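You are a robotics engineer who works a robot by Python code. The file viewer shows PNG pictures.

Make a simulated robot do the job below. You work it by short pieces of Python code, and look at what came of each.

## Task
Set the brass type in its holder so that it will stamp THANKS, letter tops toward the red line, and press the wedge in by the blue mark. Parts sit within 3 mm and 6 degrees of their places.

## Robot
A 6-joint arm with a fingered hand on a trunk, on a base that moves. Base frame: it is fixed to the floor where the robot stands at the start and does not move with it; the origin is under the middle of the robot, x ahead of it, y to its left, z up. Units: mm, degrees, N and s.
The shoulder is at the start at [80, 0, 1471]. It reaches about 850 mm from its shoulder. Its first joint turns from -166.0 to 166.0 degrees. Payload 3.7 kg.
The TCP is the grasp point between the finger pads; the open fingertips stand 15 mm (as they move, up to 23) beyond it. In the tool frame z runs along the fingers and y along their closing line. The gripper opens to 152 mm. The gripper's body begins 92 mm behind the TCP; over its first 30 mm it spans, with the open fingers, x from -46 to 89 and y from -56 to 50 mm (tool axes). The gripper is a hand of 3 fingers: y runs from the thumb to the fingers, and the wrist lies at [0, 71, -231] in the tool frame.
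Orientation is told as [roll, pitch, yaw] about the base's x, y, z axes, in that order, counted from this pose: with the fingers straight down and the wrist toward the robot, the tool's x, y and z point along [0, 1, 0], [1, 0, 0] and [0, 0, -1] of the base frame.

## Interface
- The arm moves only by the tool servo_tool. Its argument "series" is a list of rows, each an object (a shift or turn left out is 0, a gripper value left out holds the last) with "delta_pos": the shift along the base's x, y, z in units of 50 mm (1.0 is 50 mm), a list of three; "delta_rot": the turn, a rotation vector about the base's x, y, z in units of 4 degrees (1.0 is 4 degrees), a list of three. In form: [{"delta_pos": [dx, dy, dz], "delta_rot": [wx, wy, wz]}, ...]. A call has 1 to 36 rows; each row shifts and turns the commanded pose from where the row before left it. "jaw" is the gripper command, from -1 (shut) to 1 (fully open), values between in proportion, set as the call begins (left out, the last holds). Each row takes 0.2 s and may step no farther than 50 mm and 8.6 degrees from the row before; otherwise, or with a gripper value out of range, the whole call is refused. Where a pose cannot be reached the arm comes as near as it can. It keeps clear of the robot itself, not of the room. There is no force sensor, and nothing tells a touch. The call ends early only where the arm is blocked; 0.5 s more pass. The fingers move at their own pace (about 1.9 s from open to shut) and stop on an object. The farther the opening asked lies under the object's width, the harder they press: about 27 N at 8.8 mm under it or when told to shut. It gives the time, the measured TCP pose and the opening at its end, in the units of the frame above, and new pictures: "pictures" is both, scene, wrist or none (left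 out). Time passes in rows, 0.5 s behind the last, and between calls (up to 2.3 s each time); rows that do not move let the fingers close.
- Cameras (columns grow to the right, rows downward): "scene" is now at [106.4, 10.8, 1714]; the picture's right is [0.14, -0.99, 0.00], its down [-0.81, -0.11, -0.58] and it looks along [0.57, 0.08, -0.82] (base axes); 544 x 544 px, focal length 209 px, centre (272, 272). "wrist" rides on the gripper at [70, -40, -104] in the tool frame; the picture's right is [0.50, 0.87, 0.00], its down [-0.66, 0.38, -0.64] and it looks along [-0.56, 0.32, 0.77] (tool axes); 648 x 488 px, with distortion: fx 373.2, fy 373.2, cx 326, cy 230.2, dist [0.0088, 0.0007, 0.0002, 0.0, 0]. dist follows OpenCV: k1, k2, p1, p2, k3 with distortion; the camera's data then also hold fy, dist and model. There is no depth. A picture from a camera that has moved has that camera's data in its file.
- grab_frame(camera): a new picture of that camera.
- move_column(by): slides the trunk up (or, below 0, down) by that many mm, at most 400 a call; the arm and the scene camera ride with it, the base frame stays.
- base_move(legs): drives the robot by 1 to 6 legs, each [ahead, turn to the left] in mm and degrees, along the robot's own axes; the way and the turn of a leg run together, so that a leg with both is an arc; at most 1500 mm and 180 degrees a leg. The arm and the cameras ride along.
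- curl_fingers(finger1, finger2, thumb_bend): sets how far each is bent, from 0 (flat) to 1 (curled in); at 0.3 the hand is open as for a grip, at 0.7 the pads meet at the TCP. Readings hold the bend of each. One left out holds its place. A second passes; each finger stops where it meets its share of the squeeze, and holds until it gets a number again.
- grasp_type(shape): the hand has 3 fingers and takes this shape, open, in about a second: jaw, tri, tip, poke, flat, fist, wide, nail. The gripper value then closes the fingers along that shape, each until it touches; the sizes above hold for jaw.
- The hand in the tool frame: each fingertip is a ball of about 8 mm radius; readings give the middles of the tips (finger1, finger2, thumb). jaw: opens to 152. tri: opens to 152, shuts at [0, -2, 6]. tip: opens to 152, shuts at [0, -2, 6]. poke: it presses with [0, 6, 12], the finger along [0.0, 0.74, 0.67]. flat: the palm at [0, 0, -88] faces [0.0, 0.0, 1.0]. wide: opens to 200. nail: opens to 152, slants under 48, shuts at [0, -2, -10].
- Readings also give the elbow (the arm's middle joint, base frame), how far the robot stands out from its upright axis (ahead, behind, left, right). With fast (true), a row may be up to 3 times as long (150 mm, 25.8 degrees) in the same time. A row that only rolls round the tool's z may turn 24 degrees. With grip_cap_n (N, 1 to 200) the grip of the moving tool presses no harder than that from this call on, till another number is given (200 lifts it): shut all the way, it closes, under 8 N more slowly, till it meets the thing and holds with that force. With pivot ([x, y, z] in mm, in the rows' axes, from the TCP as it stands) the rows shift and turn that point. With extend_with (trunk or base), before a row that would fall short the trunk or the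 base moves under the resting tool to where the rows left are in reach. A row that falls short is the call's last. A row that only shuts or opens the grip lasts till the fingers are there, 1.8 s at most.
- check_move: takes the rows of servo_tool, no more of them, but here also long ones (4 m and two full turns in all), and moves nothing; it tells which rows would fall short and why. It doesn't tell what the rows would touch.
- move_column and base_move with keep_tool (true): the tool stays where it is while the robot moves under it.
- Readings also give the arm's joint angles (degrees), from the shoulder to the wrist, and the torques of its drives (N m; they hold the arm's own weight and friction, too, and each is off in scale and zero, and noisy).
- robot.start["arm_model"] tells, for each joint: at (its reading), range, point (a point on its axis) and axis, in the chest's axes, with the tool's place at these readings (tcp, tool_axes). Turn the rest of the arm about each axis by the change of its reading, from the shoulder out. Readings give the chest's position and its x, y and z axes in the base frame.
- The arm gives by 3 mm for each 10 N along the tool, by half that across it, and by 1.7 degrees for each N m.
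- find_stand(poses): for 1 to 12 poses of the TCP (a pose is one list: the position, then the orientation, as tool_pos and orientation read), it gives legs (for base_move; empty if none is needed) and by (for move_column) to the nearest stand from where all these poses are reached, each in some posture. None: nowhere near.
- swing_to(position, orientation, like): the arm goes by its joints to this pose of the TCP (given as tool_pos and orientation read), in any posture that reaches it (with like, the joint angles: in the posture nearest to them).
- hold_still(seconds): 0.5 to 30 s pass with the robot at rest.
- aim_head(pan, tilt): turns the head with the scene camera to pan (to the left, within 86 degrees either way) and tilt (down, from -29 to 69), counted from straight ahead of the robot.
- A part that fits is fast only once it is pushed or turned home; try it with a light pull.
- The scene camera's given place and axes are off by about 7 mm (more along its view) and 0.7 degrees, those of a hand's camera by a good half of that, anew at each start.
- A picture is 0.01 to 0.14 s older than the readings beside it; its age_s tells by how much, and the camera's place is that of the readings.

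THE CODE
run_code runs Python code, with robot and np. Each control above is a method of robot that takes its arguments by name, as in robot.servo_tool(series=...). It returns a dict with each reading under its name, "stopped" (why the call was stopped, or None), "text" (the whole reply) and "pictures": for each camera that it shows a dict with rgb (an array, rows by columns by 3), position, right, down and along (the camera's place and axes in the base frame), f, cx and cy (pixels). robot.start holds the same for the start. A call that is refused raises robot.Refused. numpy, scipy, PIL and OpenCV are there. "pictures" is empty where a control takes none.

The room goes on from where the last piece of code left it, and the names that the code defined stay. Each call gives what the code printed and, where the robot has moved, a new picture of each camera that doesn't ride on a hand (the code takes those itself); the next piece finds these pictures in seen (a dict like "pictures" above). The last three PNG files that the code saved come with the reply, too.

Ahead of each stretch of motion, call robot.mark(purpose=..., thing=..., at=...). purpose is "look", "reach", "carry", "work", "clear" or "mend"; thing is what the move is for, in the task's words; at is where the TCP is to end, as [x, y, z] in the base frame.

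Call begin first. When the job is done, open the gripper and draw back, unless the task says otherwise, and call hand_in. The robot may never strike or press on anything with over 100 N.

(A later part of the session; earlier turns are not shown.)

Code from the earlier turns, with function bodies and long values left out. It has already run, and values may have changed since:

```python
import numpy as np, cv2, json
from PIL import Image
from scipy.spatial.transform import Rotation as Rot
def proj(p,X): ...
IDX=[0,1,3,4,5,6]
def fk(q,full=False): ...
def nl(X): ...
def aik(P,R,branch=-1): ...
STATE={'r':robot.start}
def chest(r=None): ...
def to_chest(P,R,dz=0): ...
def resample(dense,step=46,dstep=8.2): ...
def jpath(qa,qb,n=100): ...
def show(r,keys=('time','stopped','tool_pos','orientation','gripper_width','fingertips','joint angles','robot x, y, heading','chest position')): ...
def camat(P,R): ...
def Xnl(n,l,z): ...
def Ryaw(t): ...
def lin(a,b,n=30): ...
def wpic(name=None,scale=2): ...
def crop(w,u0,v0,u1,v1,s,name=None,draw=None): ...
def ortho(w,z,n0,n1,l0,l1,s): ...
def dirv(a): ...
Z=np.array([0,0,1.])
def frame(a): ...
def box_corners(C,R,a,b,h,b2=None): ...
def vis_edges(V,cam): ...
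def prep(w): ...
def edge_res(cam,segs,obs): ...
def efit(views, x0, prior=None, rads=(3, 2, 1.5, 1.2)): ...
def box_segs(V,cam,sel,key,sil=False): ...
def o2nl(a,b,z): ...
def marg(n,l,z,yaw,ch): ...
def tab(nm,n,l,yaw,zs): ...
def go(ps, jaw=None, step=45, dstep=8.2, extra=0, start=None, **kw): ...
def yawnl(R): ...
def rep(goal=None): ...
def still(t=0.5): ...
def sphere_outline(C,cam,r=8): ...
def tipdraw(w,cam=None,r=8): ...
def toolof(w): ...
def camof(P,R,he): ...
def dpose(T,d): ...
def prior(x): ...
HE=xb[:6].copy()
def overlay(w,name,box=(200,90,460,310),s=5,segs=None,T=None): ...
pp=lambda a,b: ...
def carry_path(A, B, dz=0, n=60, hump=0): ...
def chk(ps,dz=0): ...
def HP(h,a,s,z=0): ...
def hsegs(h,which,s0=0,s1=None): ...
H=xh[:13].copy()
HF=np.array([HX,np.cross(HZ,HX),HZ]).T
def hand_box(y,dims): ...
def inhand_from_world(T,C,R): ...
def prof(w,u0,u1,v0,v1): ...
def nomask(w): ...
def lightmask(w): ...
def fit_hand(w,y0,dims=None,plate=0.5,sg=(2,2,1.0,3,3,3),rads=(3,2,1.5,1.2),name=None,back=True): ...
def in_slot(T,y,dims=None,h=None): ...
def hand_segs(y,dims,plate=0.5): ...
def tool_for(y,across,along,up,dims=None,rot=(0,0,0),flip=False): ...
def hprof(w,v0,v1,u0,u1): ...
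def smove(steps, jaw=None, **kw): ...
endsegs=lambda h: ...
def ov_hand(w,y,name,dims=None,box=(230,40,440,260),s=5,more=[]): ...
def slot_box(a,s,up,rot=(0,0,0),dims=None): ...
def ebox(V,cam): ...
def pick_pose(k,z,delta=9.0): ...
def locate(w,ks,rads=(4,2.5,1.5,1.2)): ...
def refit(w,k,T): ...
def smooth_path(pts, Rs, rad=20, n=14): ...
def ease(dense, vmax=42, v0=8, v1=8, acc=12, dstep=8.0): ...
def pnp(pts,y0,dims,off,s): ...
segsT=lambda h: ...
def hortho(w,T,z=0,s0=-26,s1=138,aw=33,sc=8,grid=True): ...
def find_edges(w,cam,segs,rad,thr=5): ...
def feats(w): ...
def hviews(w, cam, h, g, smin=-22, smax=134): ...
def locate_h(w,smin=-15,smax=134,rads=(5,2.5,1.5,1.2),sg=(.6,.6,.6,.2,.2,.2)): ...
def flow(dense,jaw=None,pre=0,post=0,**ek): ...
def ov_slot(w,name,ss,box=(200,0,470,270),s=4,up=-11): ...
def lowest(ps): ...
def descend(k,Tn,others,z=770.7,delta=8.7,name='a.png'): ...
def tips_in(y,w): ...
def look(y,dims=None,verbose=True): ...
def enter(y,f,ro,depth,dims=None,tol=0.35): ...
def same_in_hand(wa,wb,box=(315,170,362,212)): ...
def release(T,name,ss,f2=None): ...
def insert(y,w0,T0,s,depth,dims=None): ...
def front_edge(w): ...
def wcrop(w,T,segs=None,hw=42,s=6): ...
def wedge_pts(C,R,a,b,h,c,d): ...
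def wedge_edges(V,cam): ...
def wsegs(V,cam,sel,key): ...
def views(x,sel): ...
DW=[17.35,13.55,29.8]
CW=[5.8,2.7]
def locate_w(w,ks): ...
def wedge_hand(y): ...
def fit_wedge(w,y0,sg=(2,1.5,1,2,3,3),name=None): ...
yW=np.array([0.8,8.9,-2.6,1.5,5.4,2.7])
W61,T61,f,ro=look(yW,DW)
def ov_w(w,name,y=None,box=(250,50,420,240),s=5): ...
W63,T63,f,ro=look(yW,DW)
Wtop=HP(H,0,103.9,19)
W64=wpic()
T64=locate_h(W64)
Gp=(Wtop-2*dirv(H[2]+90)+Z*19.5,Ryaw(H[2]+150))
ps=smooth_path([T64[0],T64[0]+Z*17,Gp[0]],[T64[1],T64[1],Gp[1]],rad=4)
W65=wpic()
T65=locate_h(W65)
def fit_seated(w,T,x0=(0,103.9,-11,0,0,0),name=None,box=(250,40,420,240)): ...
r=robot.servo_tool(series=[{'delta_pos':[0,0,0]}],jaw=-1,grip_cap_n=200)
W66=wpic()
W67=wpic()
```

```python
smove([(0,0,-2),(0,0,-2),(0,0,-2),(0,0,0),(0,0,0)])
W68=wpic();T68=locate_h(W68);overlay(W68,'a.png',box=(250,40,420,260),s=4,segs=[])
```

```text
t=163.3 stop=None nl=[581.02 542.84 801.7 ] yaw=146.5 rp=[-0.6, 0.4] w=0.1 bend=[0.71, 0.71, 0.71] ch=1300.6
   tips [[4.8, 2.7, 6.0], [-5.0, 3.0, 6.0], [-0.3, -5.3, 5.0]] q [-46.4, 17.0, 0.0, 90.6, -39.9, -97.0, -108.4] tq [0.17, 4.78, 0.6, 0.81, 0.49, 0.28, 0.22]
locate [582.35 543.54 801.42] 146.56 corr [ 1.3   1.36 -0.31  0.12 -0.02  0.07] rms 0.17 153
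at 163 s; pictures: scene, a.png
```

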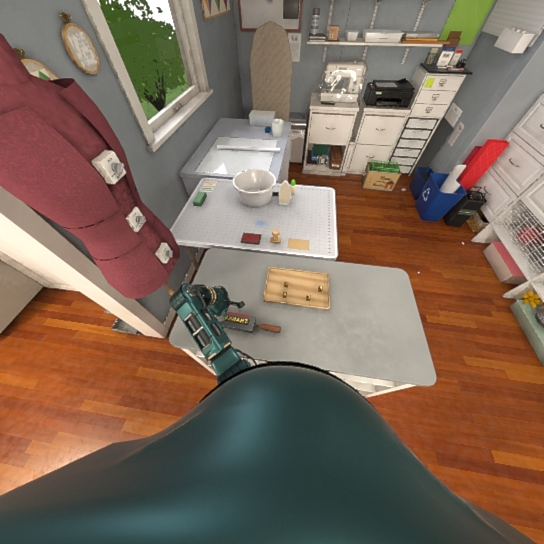

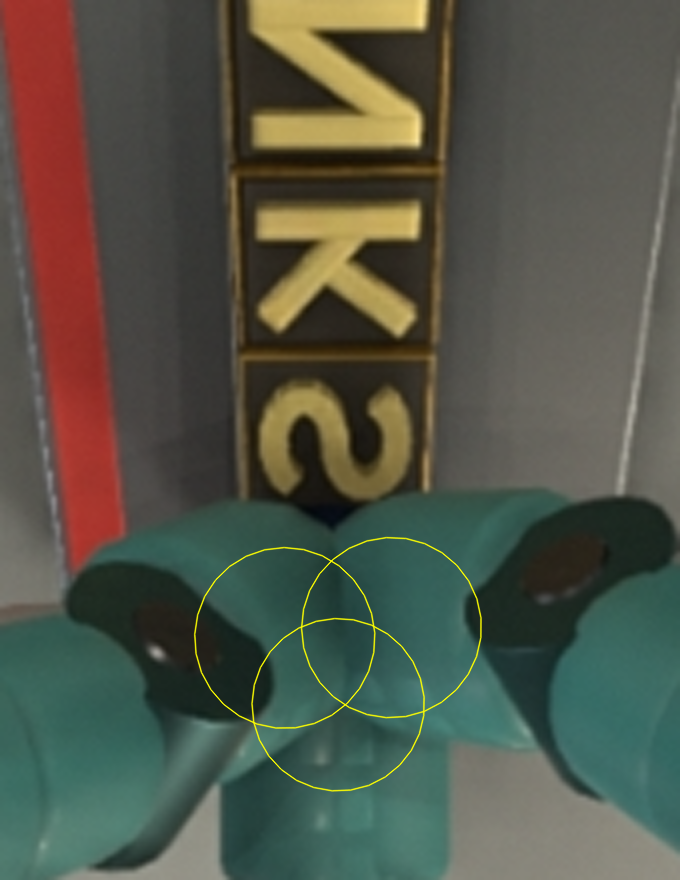

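```python
smove([(0,0,-2),(0,0,-2),(0,0,0),(0,0,0)])
W69=wpic();T69=locate_h(W69)
smove([(0,0,5),(0,0,6),(0,2,6)])
r=robot.servo_tool(series=[{'delta_pos':(dirv(H[2]+90)*v/50).tolist()} for v in (2,3,2.5,0)],jaw=33/76-1,grip_cap_n=10);STATE['r']=r;rep()
W70=wpic();T70=locate_h(W70);x70=fit_seated(W70,T70,name='a.png')
```

```text
t=164.2 stop=None nl=[580.99 542.93 801.5 ] yaw=146.6 rp=[-0.7, 0.4] w=0.1 bend=[0.71, 0.71, 0.71] ch=1301.3
   tips [[4.8, 2.7, 6.0], [-5.0, 3.0, 6.0], [-0.3, -5.3, 5.0]] q [-46.3, 17.0, 0.0, 90.4, -39.9, -96.8, -108.2] tq [0.29, 2.18, 0.63, -1.23, 0.98, 0.45, 0.38]
locate [582.38 543.54 801.21] 146.57 corr [ 1.27  1.09 -0.07  0.11 -0.02  0.  ] rms 0.15 154
t=165.1 stop=None nl=[581.6 542.4 805.3] yaw=146.5 rp=[-0.3, 0.3] w=0.1 bend=[0.71, 0.71, 0.71] ch=1301.7
   tips [[4.8, 2.7, 6.0], [-5.0, 3.0, 6.0], [-0.3, -5.3, 5.0]] q [-46.6, 17.3, 0.0, 91.5, -40.0, -98.2, -109.1] tq [-0.24, 10.4, 0.57, 4.68, -0.61, 0.03, -0.03]
t=166.1 stop=None nl=[583.24 552.38 805.7 ] yaw=146.5 rp=[-0.3, 0.4] w=33.9 bend=[0.62, 0.62, 0.61] ch=1302.0
   tips [[21.1, 12.6, 6.1], [-20.8, 11.9, 5.8], [0.2, -24.5, 5.5]] q [-47.4, 18.4, 0.0, 89.8, -40.2, -98.3, -108.2] tq [0.17, 10.43, 0.61, 4.94, -0.51, 0.14, -0.02]
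locate [582.88 552.12 806.02] 146.51 corr [-0.21  0.08 -0.49  0.02  0.08 -0.01] rms 0.12 122
seated wedge [ -0.06 102.95  -9.59  -2.31   0.13   0.6 ] 0.34 56
at 166 s; pictures: scene, a.png
```

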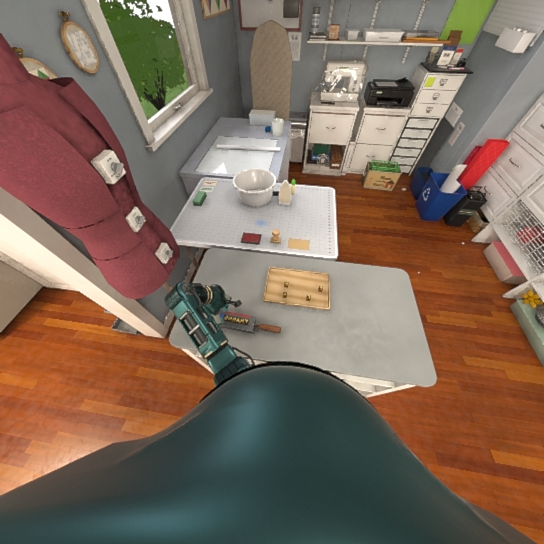

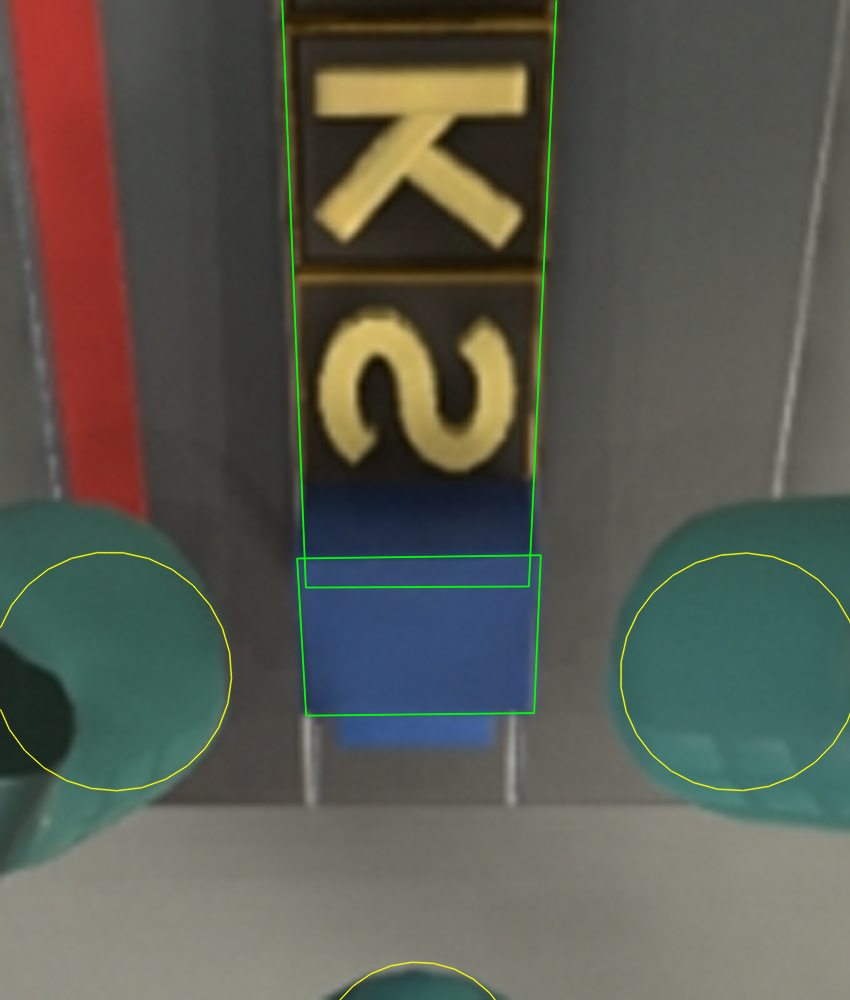

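```python
Gq=(HP(H,0,104.3+9.2,21.2),Ryaw(H[2]+150))
robot.mark(purpose='work',thing='wedge (light pull to check the fit)',at=Gq[0].tolist())
flow(lin(T70,Gq),vmax=6,v0=4,v1=2,acc=2,post=1)
W71=wpic();T71=locate_h(W71);x71=fit_seated(W71,T71)
r=robot.curl_fingers(finger1=0.685,thumb_bend=0.648);STATE['r']=r;rep()
W72=wpic();T72=locate_h(W72);x72=fit_seated(W72,T72,name='b.png')
smove([(0,0,1.2),(0,0,1.2),(0,0,0)])
W73=wpic();T73=locate_h(W73);x73=fit_seated(W73,T73,name='a.png')
```

```text
t=167.2 stop=None nl=[583.09 551.59 791.5 ] yaw=146.9 rp=[0.1, -0.1] w=34.4 bend=[0.62, 0.62, 0.61] ch=1302.0 err=[ 0.   -1.18  0.9 ] [0.02 0.14 0.01]
   tips [[21.1, 12.6, 6.1], [-20.8, 11.9, 5.8], [0.2, -24.5, 5.5]] q [-47.2, 18.3, 0.0, 86.8, -39.5, -95.8, -106.8] tq [0.1, 10.0, 0.56, 5.13, -0.56, -0.01, -0.04]
locate [582.91 551.34 791.04] 147.03 corr [-0.01  0.    0.15  0.03  0.02  0.06] rms 0.14 111
seated wedge [  0.07 102.22  -9.06  -0.74   0.15   0.06] 0.34 65
t=168.5 stop=None nl=[581.16 551.98 790.5 ] yaw=146.9 rp=[0.2, -0.1] w=18.0 bend=[0.65, 0.62, 0.63] ch=1301.1
   tips [[15.0, 8.7, 7.5], [-20.8, 11.9, 5.8], [0.5, -19.7, 5.4]] q [-47.2, 18.2, 0.0, 86.9, -39.5, -95.9, -106.9] tq [0.28, 10.81, 0.63, 5.22, -0.66, 0.31, 0.1]
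locate [582.37 551.89 791.42] 147.0 corr [ 0.7  -0.22  0.42 -0.    0.02 -0.03] rms 0.15 123
seated wedge [  0.2  104.73 -11.07  -0.13   0.33   1.29] 0.24 40
t=169.6 stop=None nl=[580.83 552.61 793.2 ] yaw=146.9 rp=[0.2, -0.1] w=16.8 bend=[0.65, 0.62, 0.63] ch=1301.0
   tips [[14.1, 7.5, 8.0], [-20.8, 11.9, 5.8], [0.8, -20.1, 5.4]] q [-47.3, 18.2, 0.0, 87.4, -39.5, -96.3, -107.1] tq [0.89, 12.85, 0.62, 5.65, -0.93, 0.67, 0.17]
locate [581.6  551.94 793.11] 147.04 corr [ 0.14 -0.06 -0.47  0.03  0.04  0.11] rms 0.1 118
seated wedge [ -0.   104.06 -10.78  -1.27  -0.18   0.2 ] 0.22 38
at 170 s; pictures: scene, b.png, a.png
```

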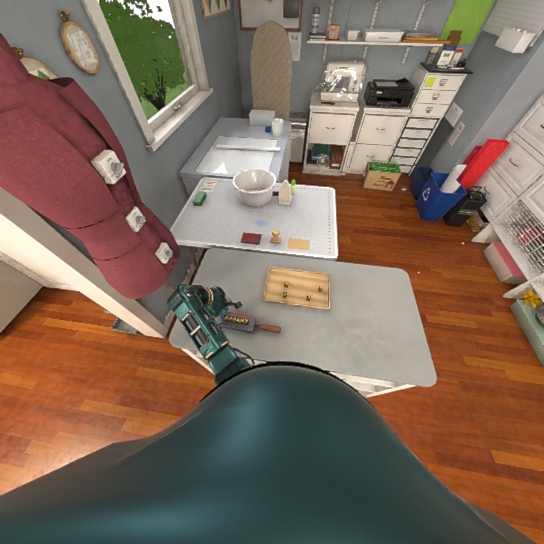

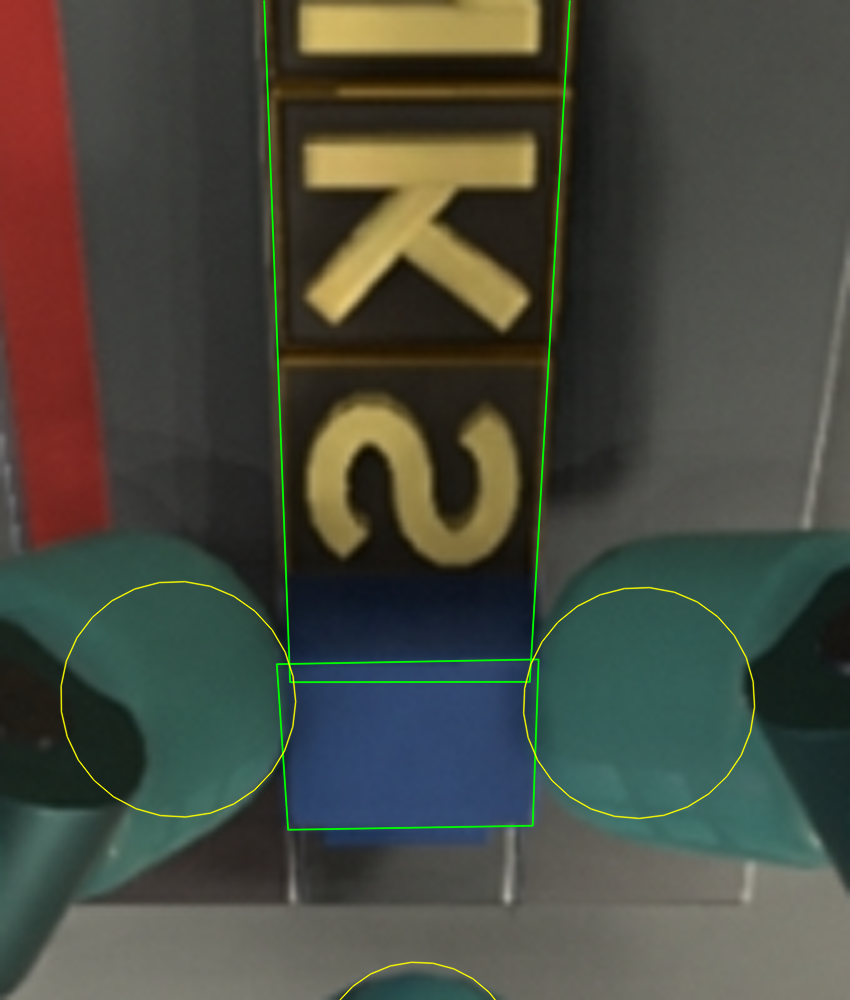

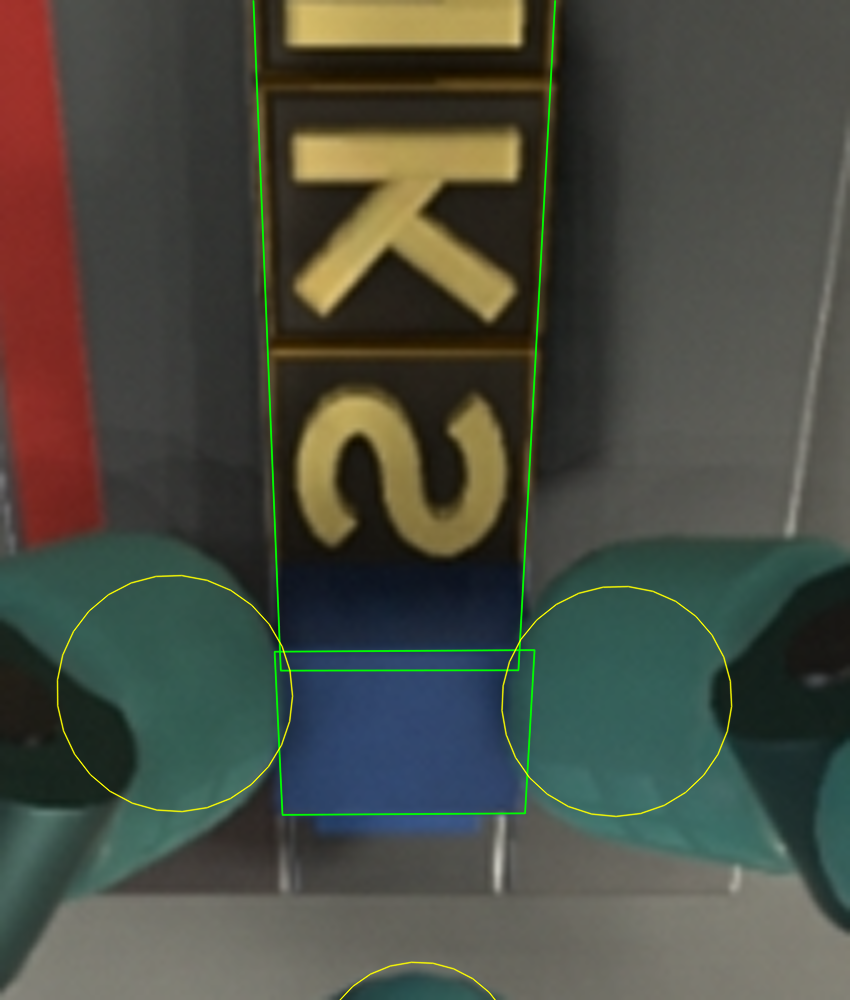

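```python
q=np.array(STATE['r']['joint angles']);p_,r_,pts,axs=fk(q,True);c,A=chest()
tip=p_+r_@HF@np.array([0,9,-7.])
J=np.array([np.cross(a,tip-cc)/1000 for cc,a in zip(pts,axs)])@A.T@frame(H[2])
base=np.mean([[0.1,10.0,5.13,-.56,-.01,-.04],[.17,10.43,4.94,-.51,.14,-.02],[.06,10.12,4.88,-.55,.12,.02],[-.24,10.4,4.68,-.61,.03,-.03],[.1,11.03,4.88,-.47,.03,0]],0)
sig=np.array([.25,.45,.3,.07,.1,.04])
for nm,t in [('pull',[.89,12.85,5.65,-.93,.67,.17]),('pinch',[.28,10.81,5.22,-.66,.31,.1]),('press',[.29,2.18,-1.23,.98,.45,.38])]:
    F=np.linalg.lstsq(J/sig[:,None],(np.array(t)-base)/sig,rcond=None)[0];print(nm,'force of the hand (across, along, up)',F,'+-',np.sqrt(np.diag(np.linalg.inv((J/sig[:,None]).T@(J/sig[:,None])))))
def edge_rows(w,u0,u1,v0,v1):
    g=w['rgb'][v0:v1,u0:u1].astype(float).mean(1);return [(v0+i,int(a[2]-a[0])) for i,a in enumerate(g)]
for w in (W72,W73):
    cam=camof(*w['T'],HE);print(proj(cam,HP(H,0,110.9,19)),edge_rows(w,308,312,198,211))
```

```text
pull force of the hand (across, along, up) [2.82 0.86 1.5 ] +- [0.38 0.26 0.81]
pinch force of the hand (across, along, up) [ 1.25  0.48 -0.15] +- [0.38 0.26 0.81]
press force of the hand (across, along, up) [  3.08   1.57 -24.81] +- [0.38 0.26 0.81]
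[[332.2  203.99]] [(198, 54), (199, 55), (200, 56), (201, 56), (202, 55), (203, 53), (204, 43), (205, 28), (206, 11), (207, 1), (208, -2), (209, -3), (210, -3)]
[[329.94 201.2 ]] [(198, 56), (199, 56), (200, 56), (201, 53), (202, 41), (203, 22), (204, 7), (205, 0), (206, -2), (207, -3), (208, -3), (209, -3), (210, -3)]
at 170 s; pictures: none, as the robot has not moved
```

```python
smove([(-0.9,-0.2,0.8),(-0.2,0,1.0),(0,0,0)])
W74=wpic();T74=locate_h(W74);x74=fit_seated(W74,T74,name='a.png')
t=np.array(STATE['r']['joint torques'])[IDX];print('force',np.linalg.lstsq(J/sig[:,None],(t-base)/sig,rcond=None)[0])
cam=camof(*T74,HE);print(proj(cam,HP(H,0,110.9,19)),edge_rows(W74,308,312,194,208))
```

```text
t=170.4 stop=None nl=[581.01 550.87 794.7 ] yaw=146.9 rp=[0.1, -0.1] w=15.7 bend=[0.65, 0.62, 0.65] ch=1300.6
   tips [[13.0, 8.1, 8.2], [-20.8, 11.9, 5.8], [0.3, -20.3, 6.8]] q [-47.3, 18.0, 0.0, 88.0, -39.6, -96.6, -107.4] tq [0.26, 11.91, 0.58, 5.4, -0.79, 0.22, 0.03]
locate [580.98 550.6  794.55] 147.04 corr [-0.28  0.11 -0.17  0.02  0.05  0.06] rms 0.1 122
seated wedge [  0.   103.8  -10.7    0.62  -0.21   0.43] 0.21 34
force [0.78 0.17 2.1 ]
[[328.38 201.99]] [(194, 60), (195, 59), (196, 59), (197, 58), (198, 58), (199, 54), (200, 44), (201, 28), (202, 15), (203, 7), (204, 3), (205, 0), (206, -2), (207, -5)]
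at 170 s; pictures: scene, a.png
```

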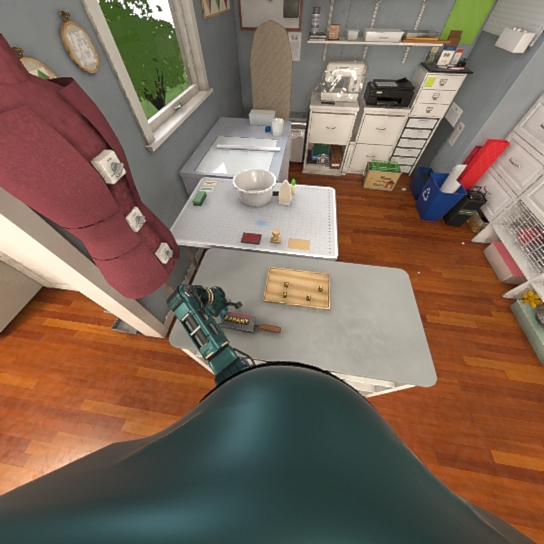

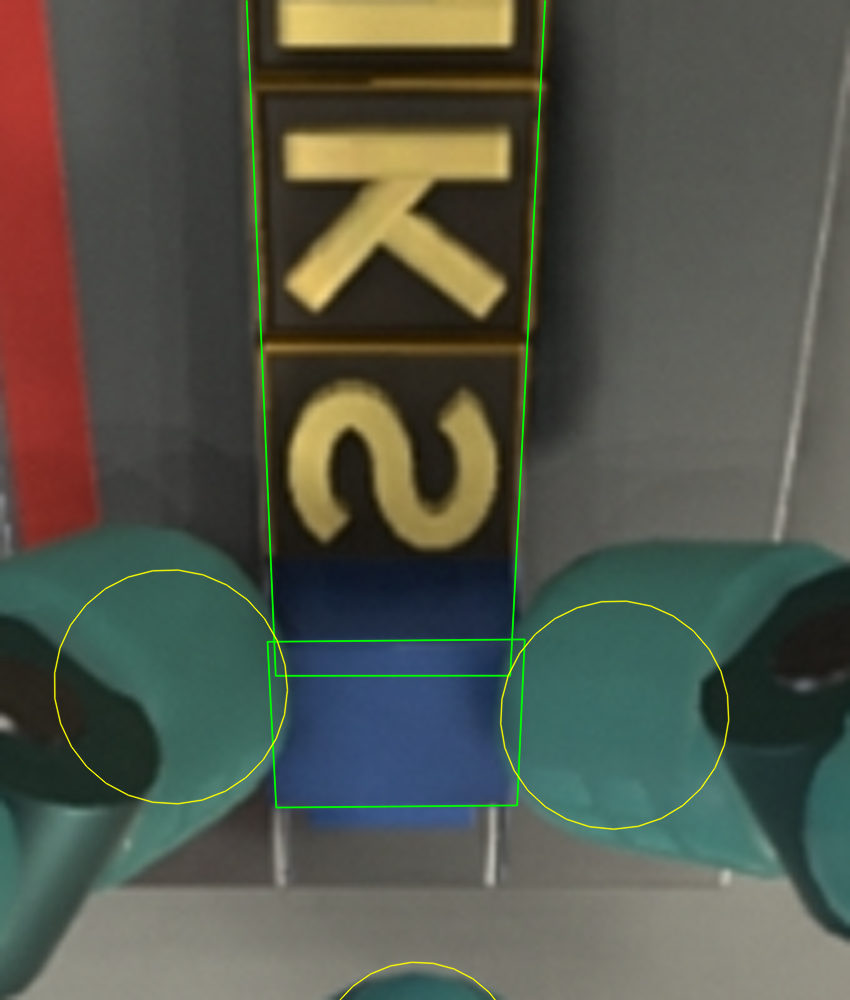

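```python
Ge=(Xnl(585,470,890),Ryaw(150));print(aik(*to_chest(*Ge)))
robot.mark(purpose='clear',thing='wedge',at=Ge[0].tolist())
r=robot.curl_fingers(finger1=0.61,thumb_bend=0.61);STATE['r']=r;rep()
ps=smooth_path([T74[0],T74[0]+Z*45,Ge[0]],[T74[1],T74[1],Ge[1]],rad=20)
if chk(ps)>1.5:
    flow(ps,jaw=152,v0=8,v1=8,acc=8,post=1)
    W75=wpic('w.png');T75=locate_h(W75)
    Image.fromarray(np.vstack([hortho(W75,T75,z=10.3),hortho(W75,T75,z=0)])).save('a.png')
```

```text
(array([ -37.5 ,   14.65,    0.  ,  115.36,  -38.77, -107.93, -131.69]), np.float64(7.069438102867977))
t=171.6 stop=None nl=[580.68 552.13 795.2 ] yaw=146.9 rp=[0.1, -0.1] w=28.9 bend=[0.61, 0.62, 0.61] ch=1300.7
   tips [[21.7, 12.1, 7.0], [-20.8, 11.9, 5.8], [0.9, -25.9, 5.6]] q [-47.3, 18.1, 0.0, 88.1, -39.6, -96.7, -107.4] tq [0.08, 10.3, 0.59, 4.91, -0.54, 0.1, 0.01]
margin 7.1 max tilt 0.2 min z 794.5
t=173.6 stop=None nl=[586.73 470.66 890.8 ] yaw=149.8 rp=[-0.1, 0.2] w=151.0 bend=[0.3, 0.3, 0.3] ch=1300.7 err=[1.73 0.66 0.8 ] [-0.09 -0.21 -0.2 ]
   tips [[72.5, 42.3, 6.1], [-73.3, 42.8, 5.4], [0.4, -85.1, 5.1]] q [-37.7, 14.6, 0.0, 115.3, -39.0, -107.9, -131.4] tq [-0.29, 9.58, 0.6, 4.63, -0.51, 0.24, -0.02]
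locate [585.34 469.6  889.92] 149.83 corr [-1.33  0.04 -0.3   0.31 -0.02  0.03] rms 0.16 203
at 174 s; pictures: scene, w.png, a.png
```

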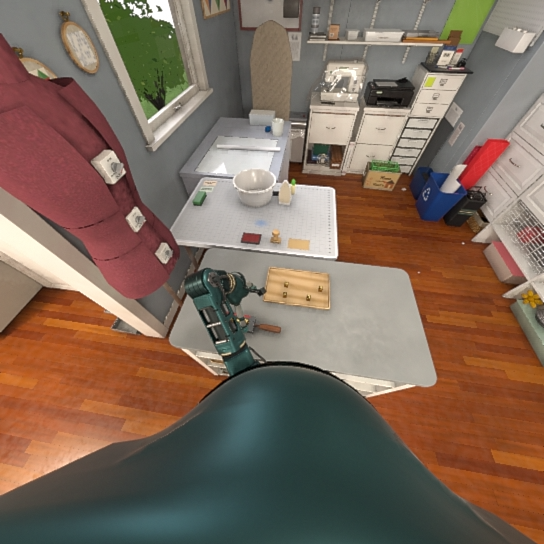

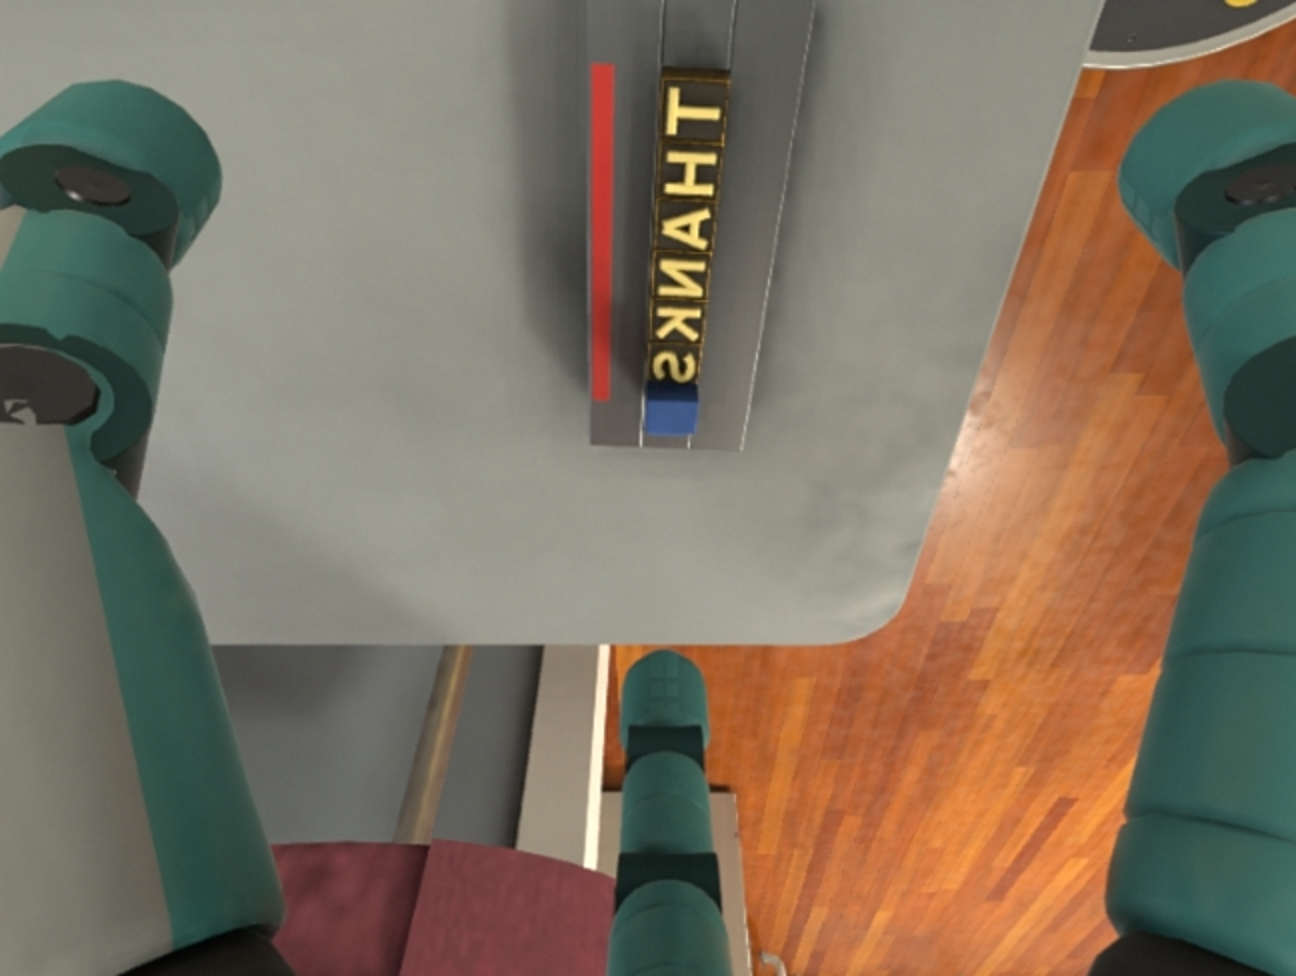

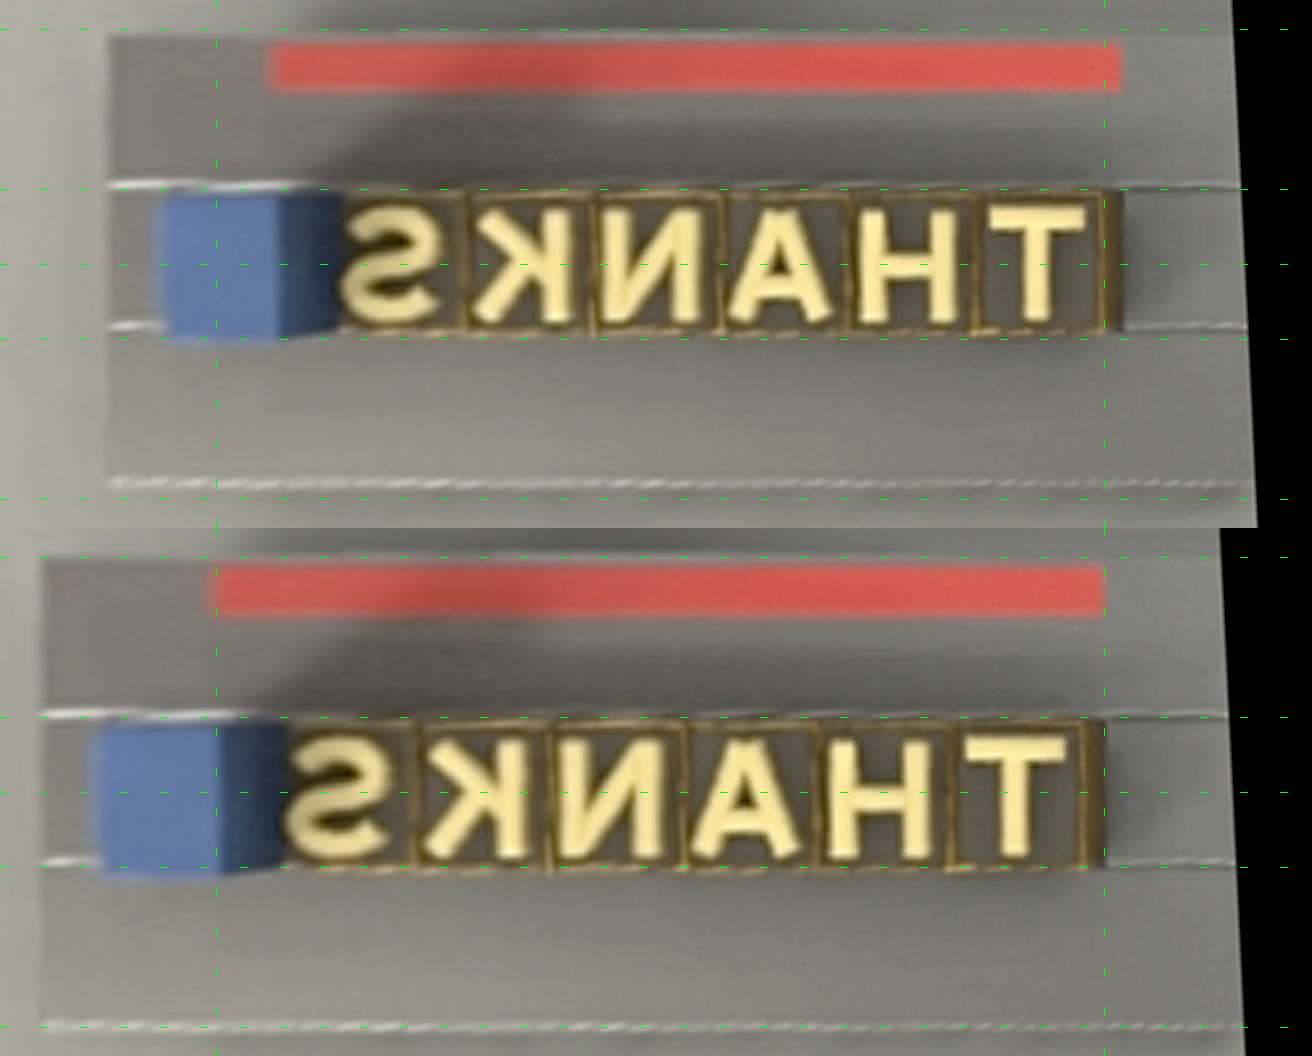

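Request:
hand_in()

```text
Handed in.
```

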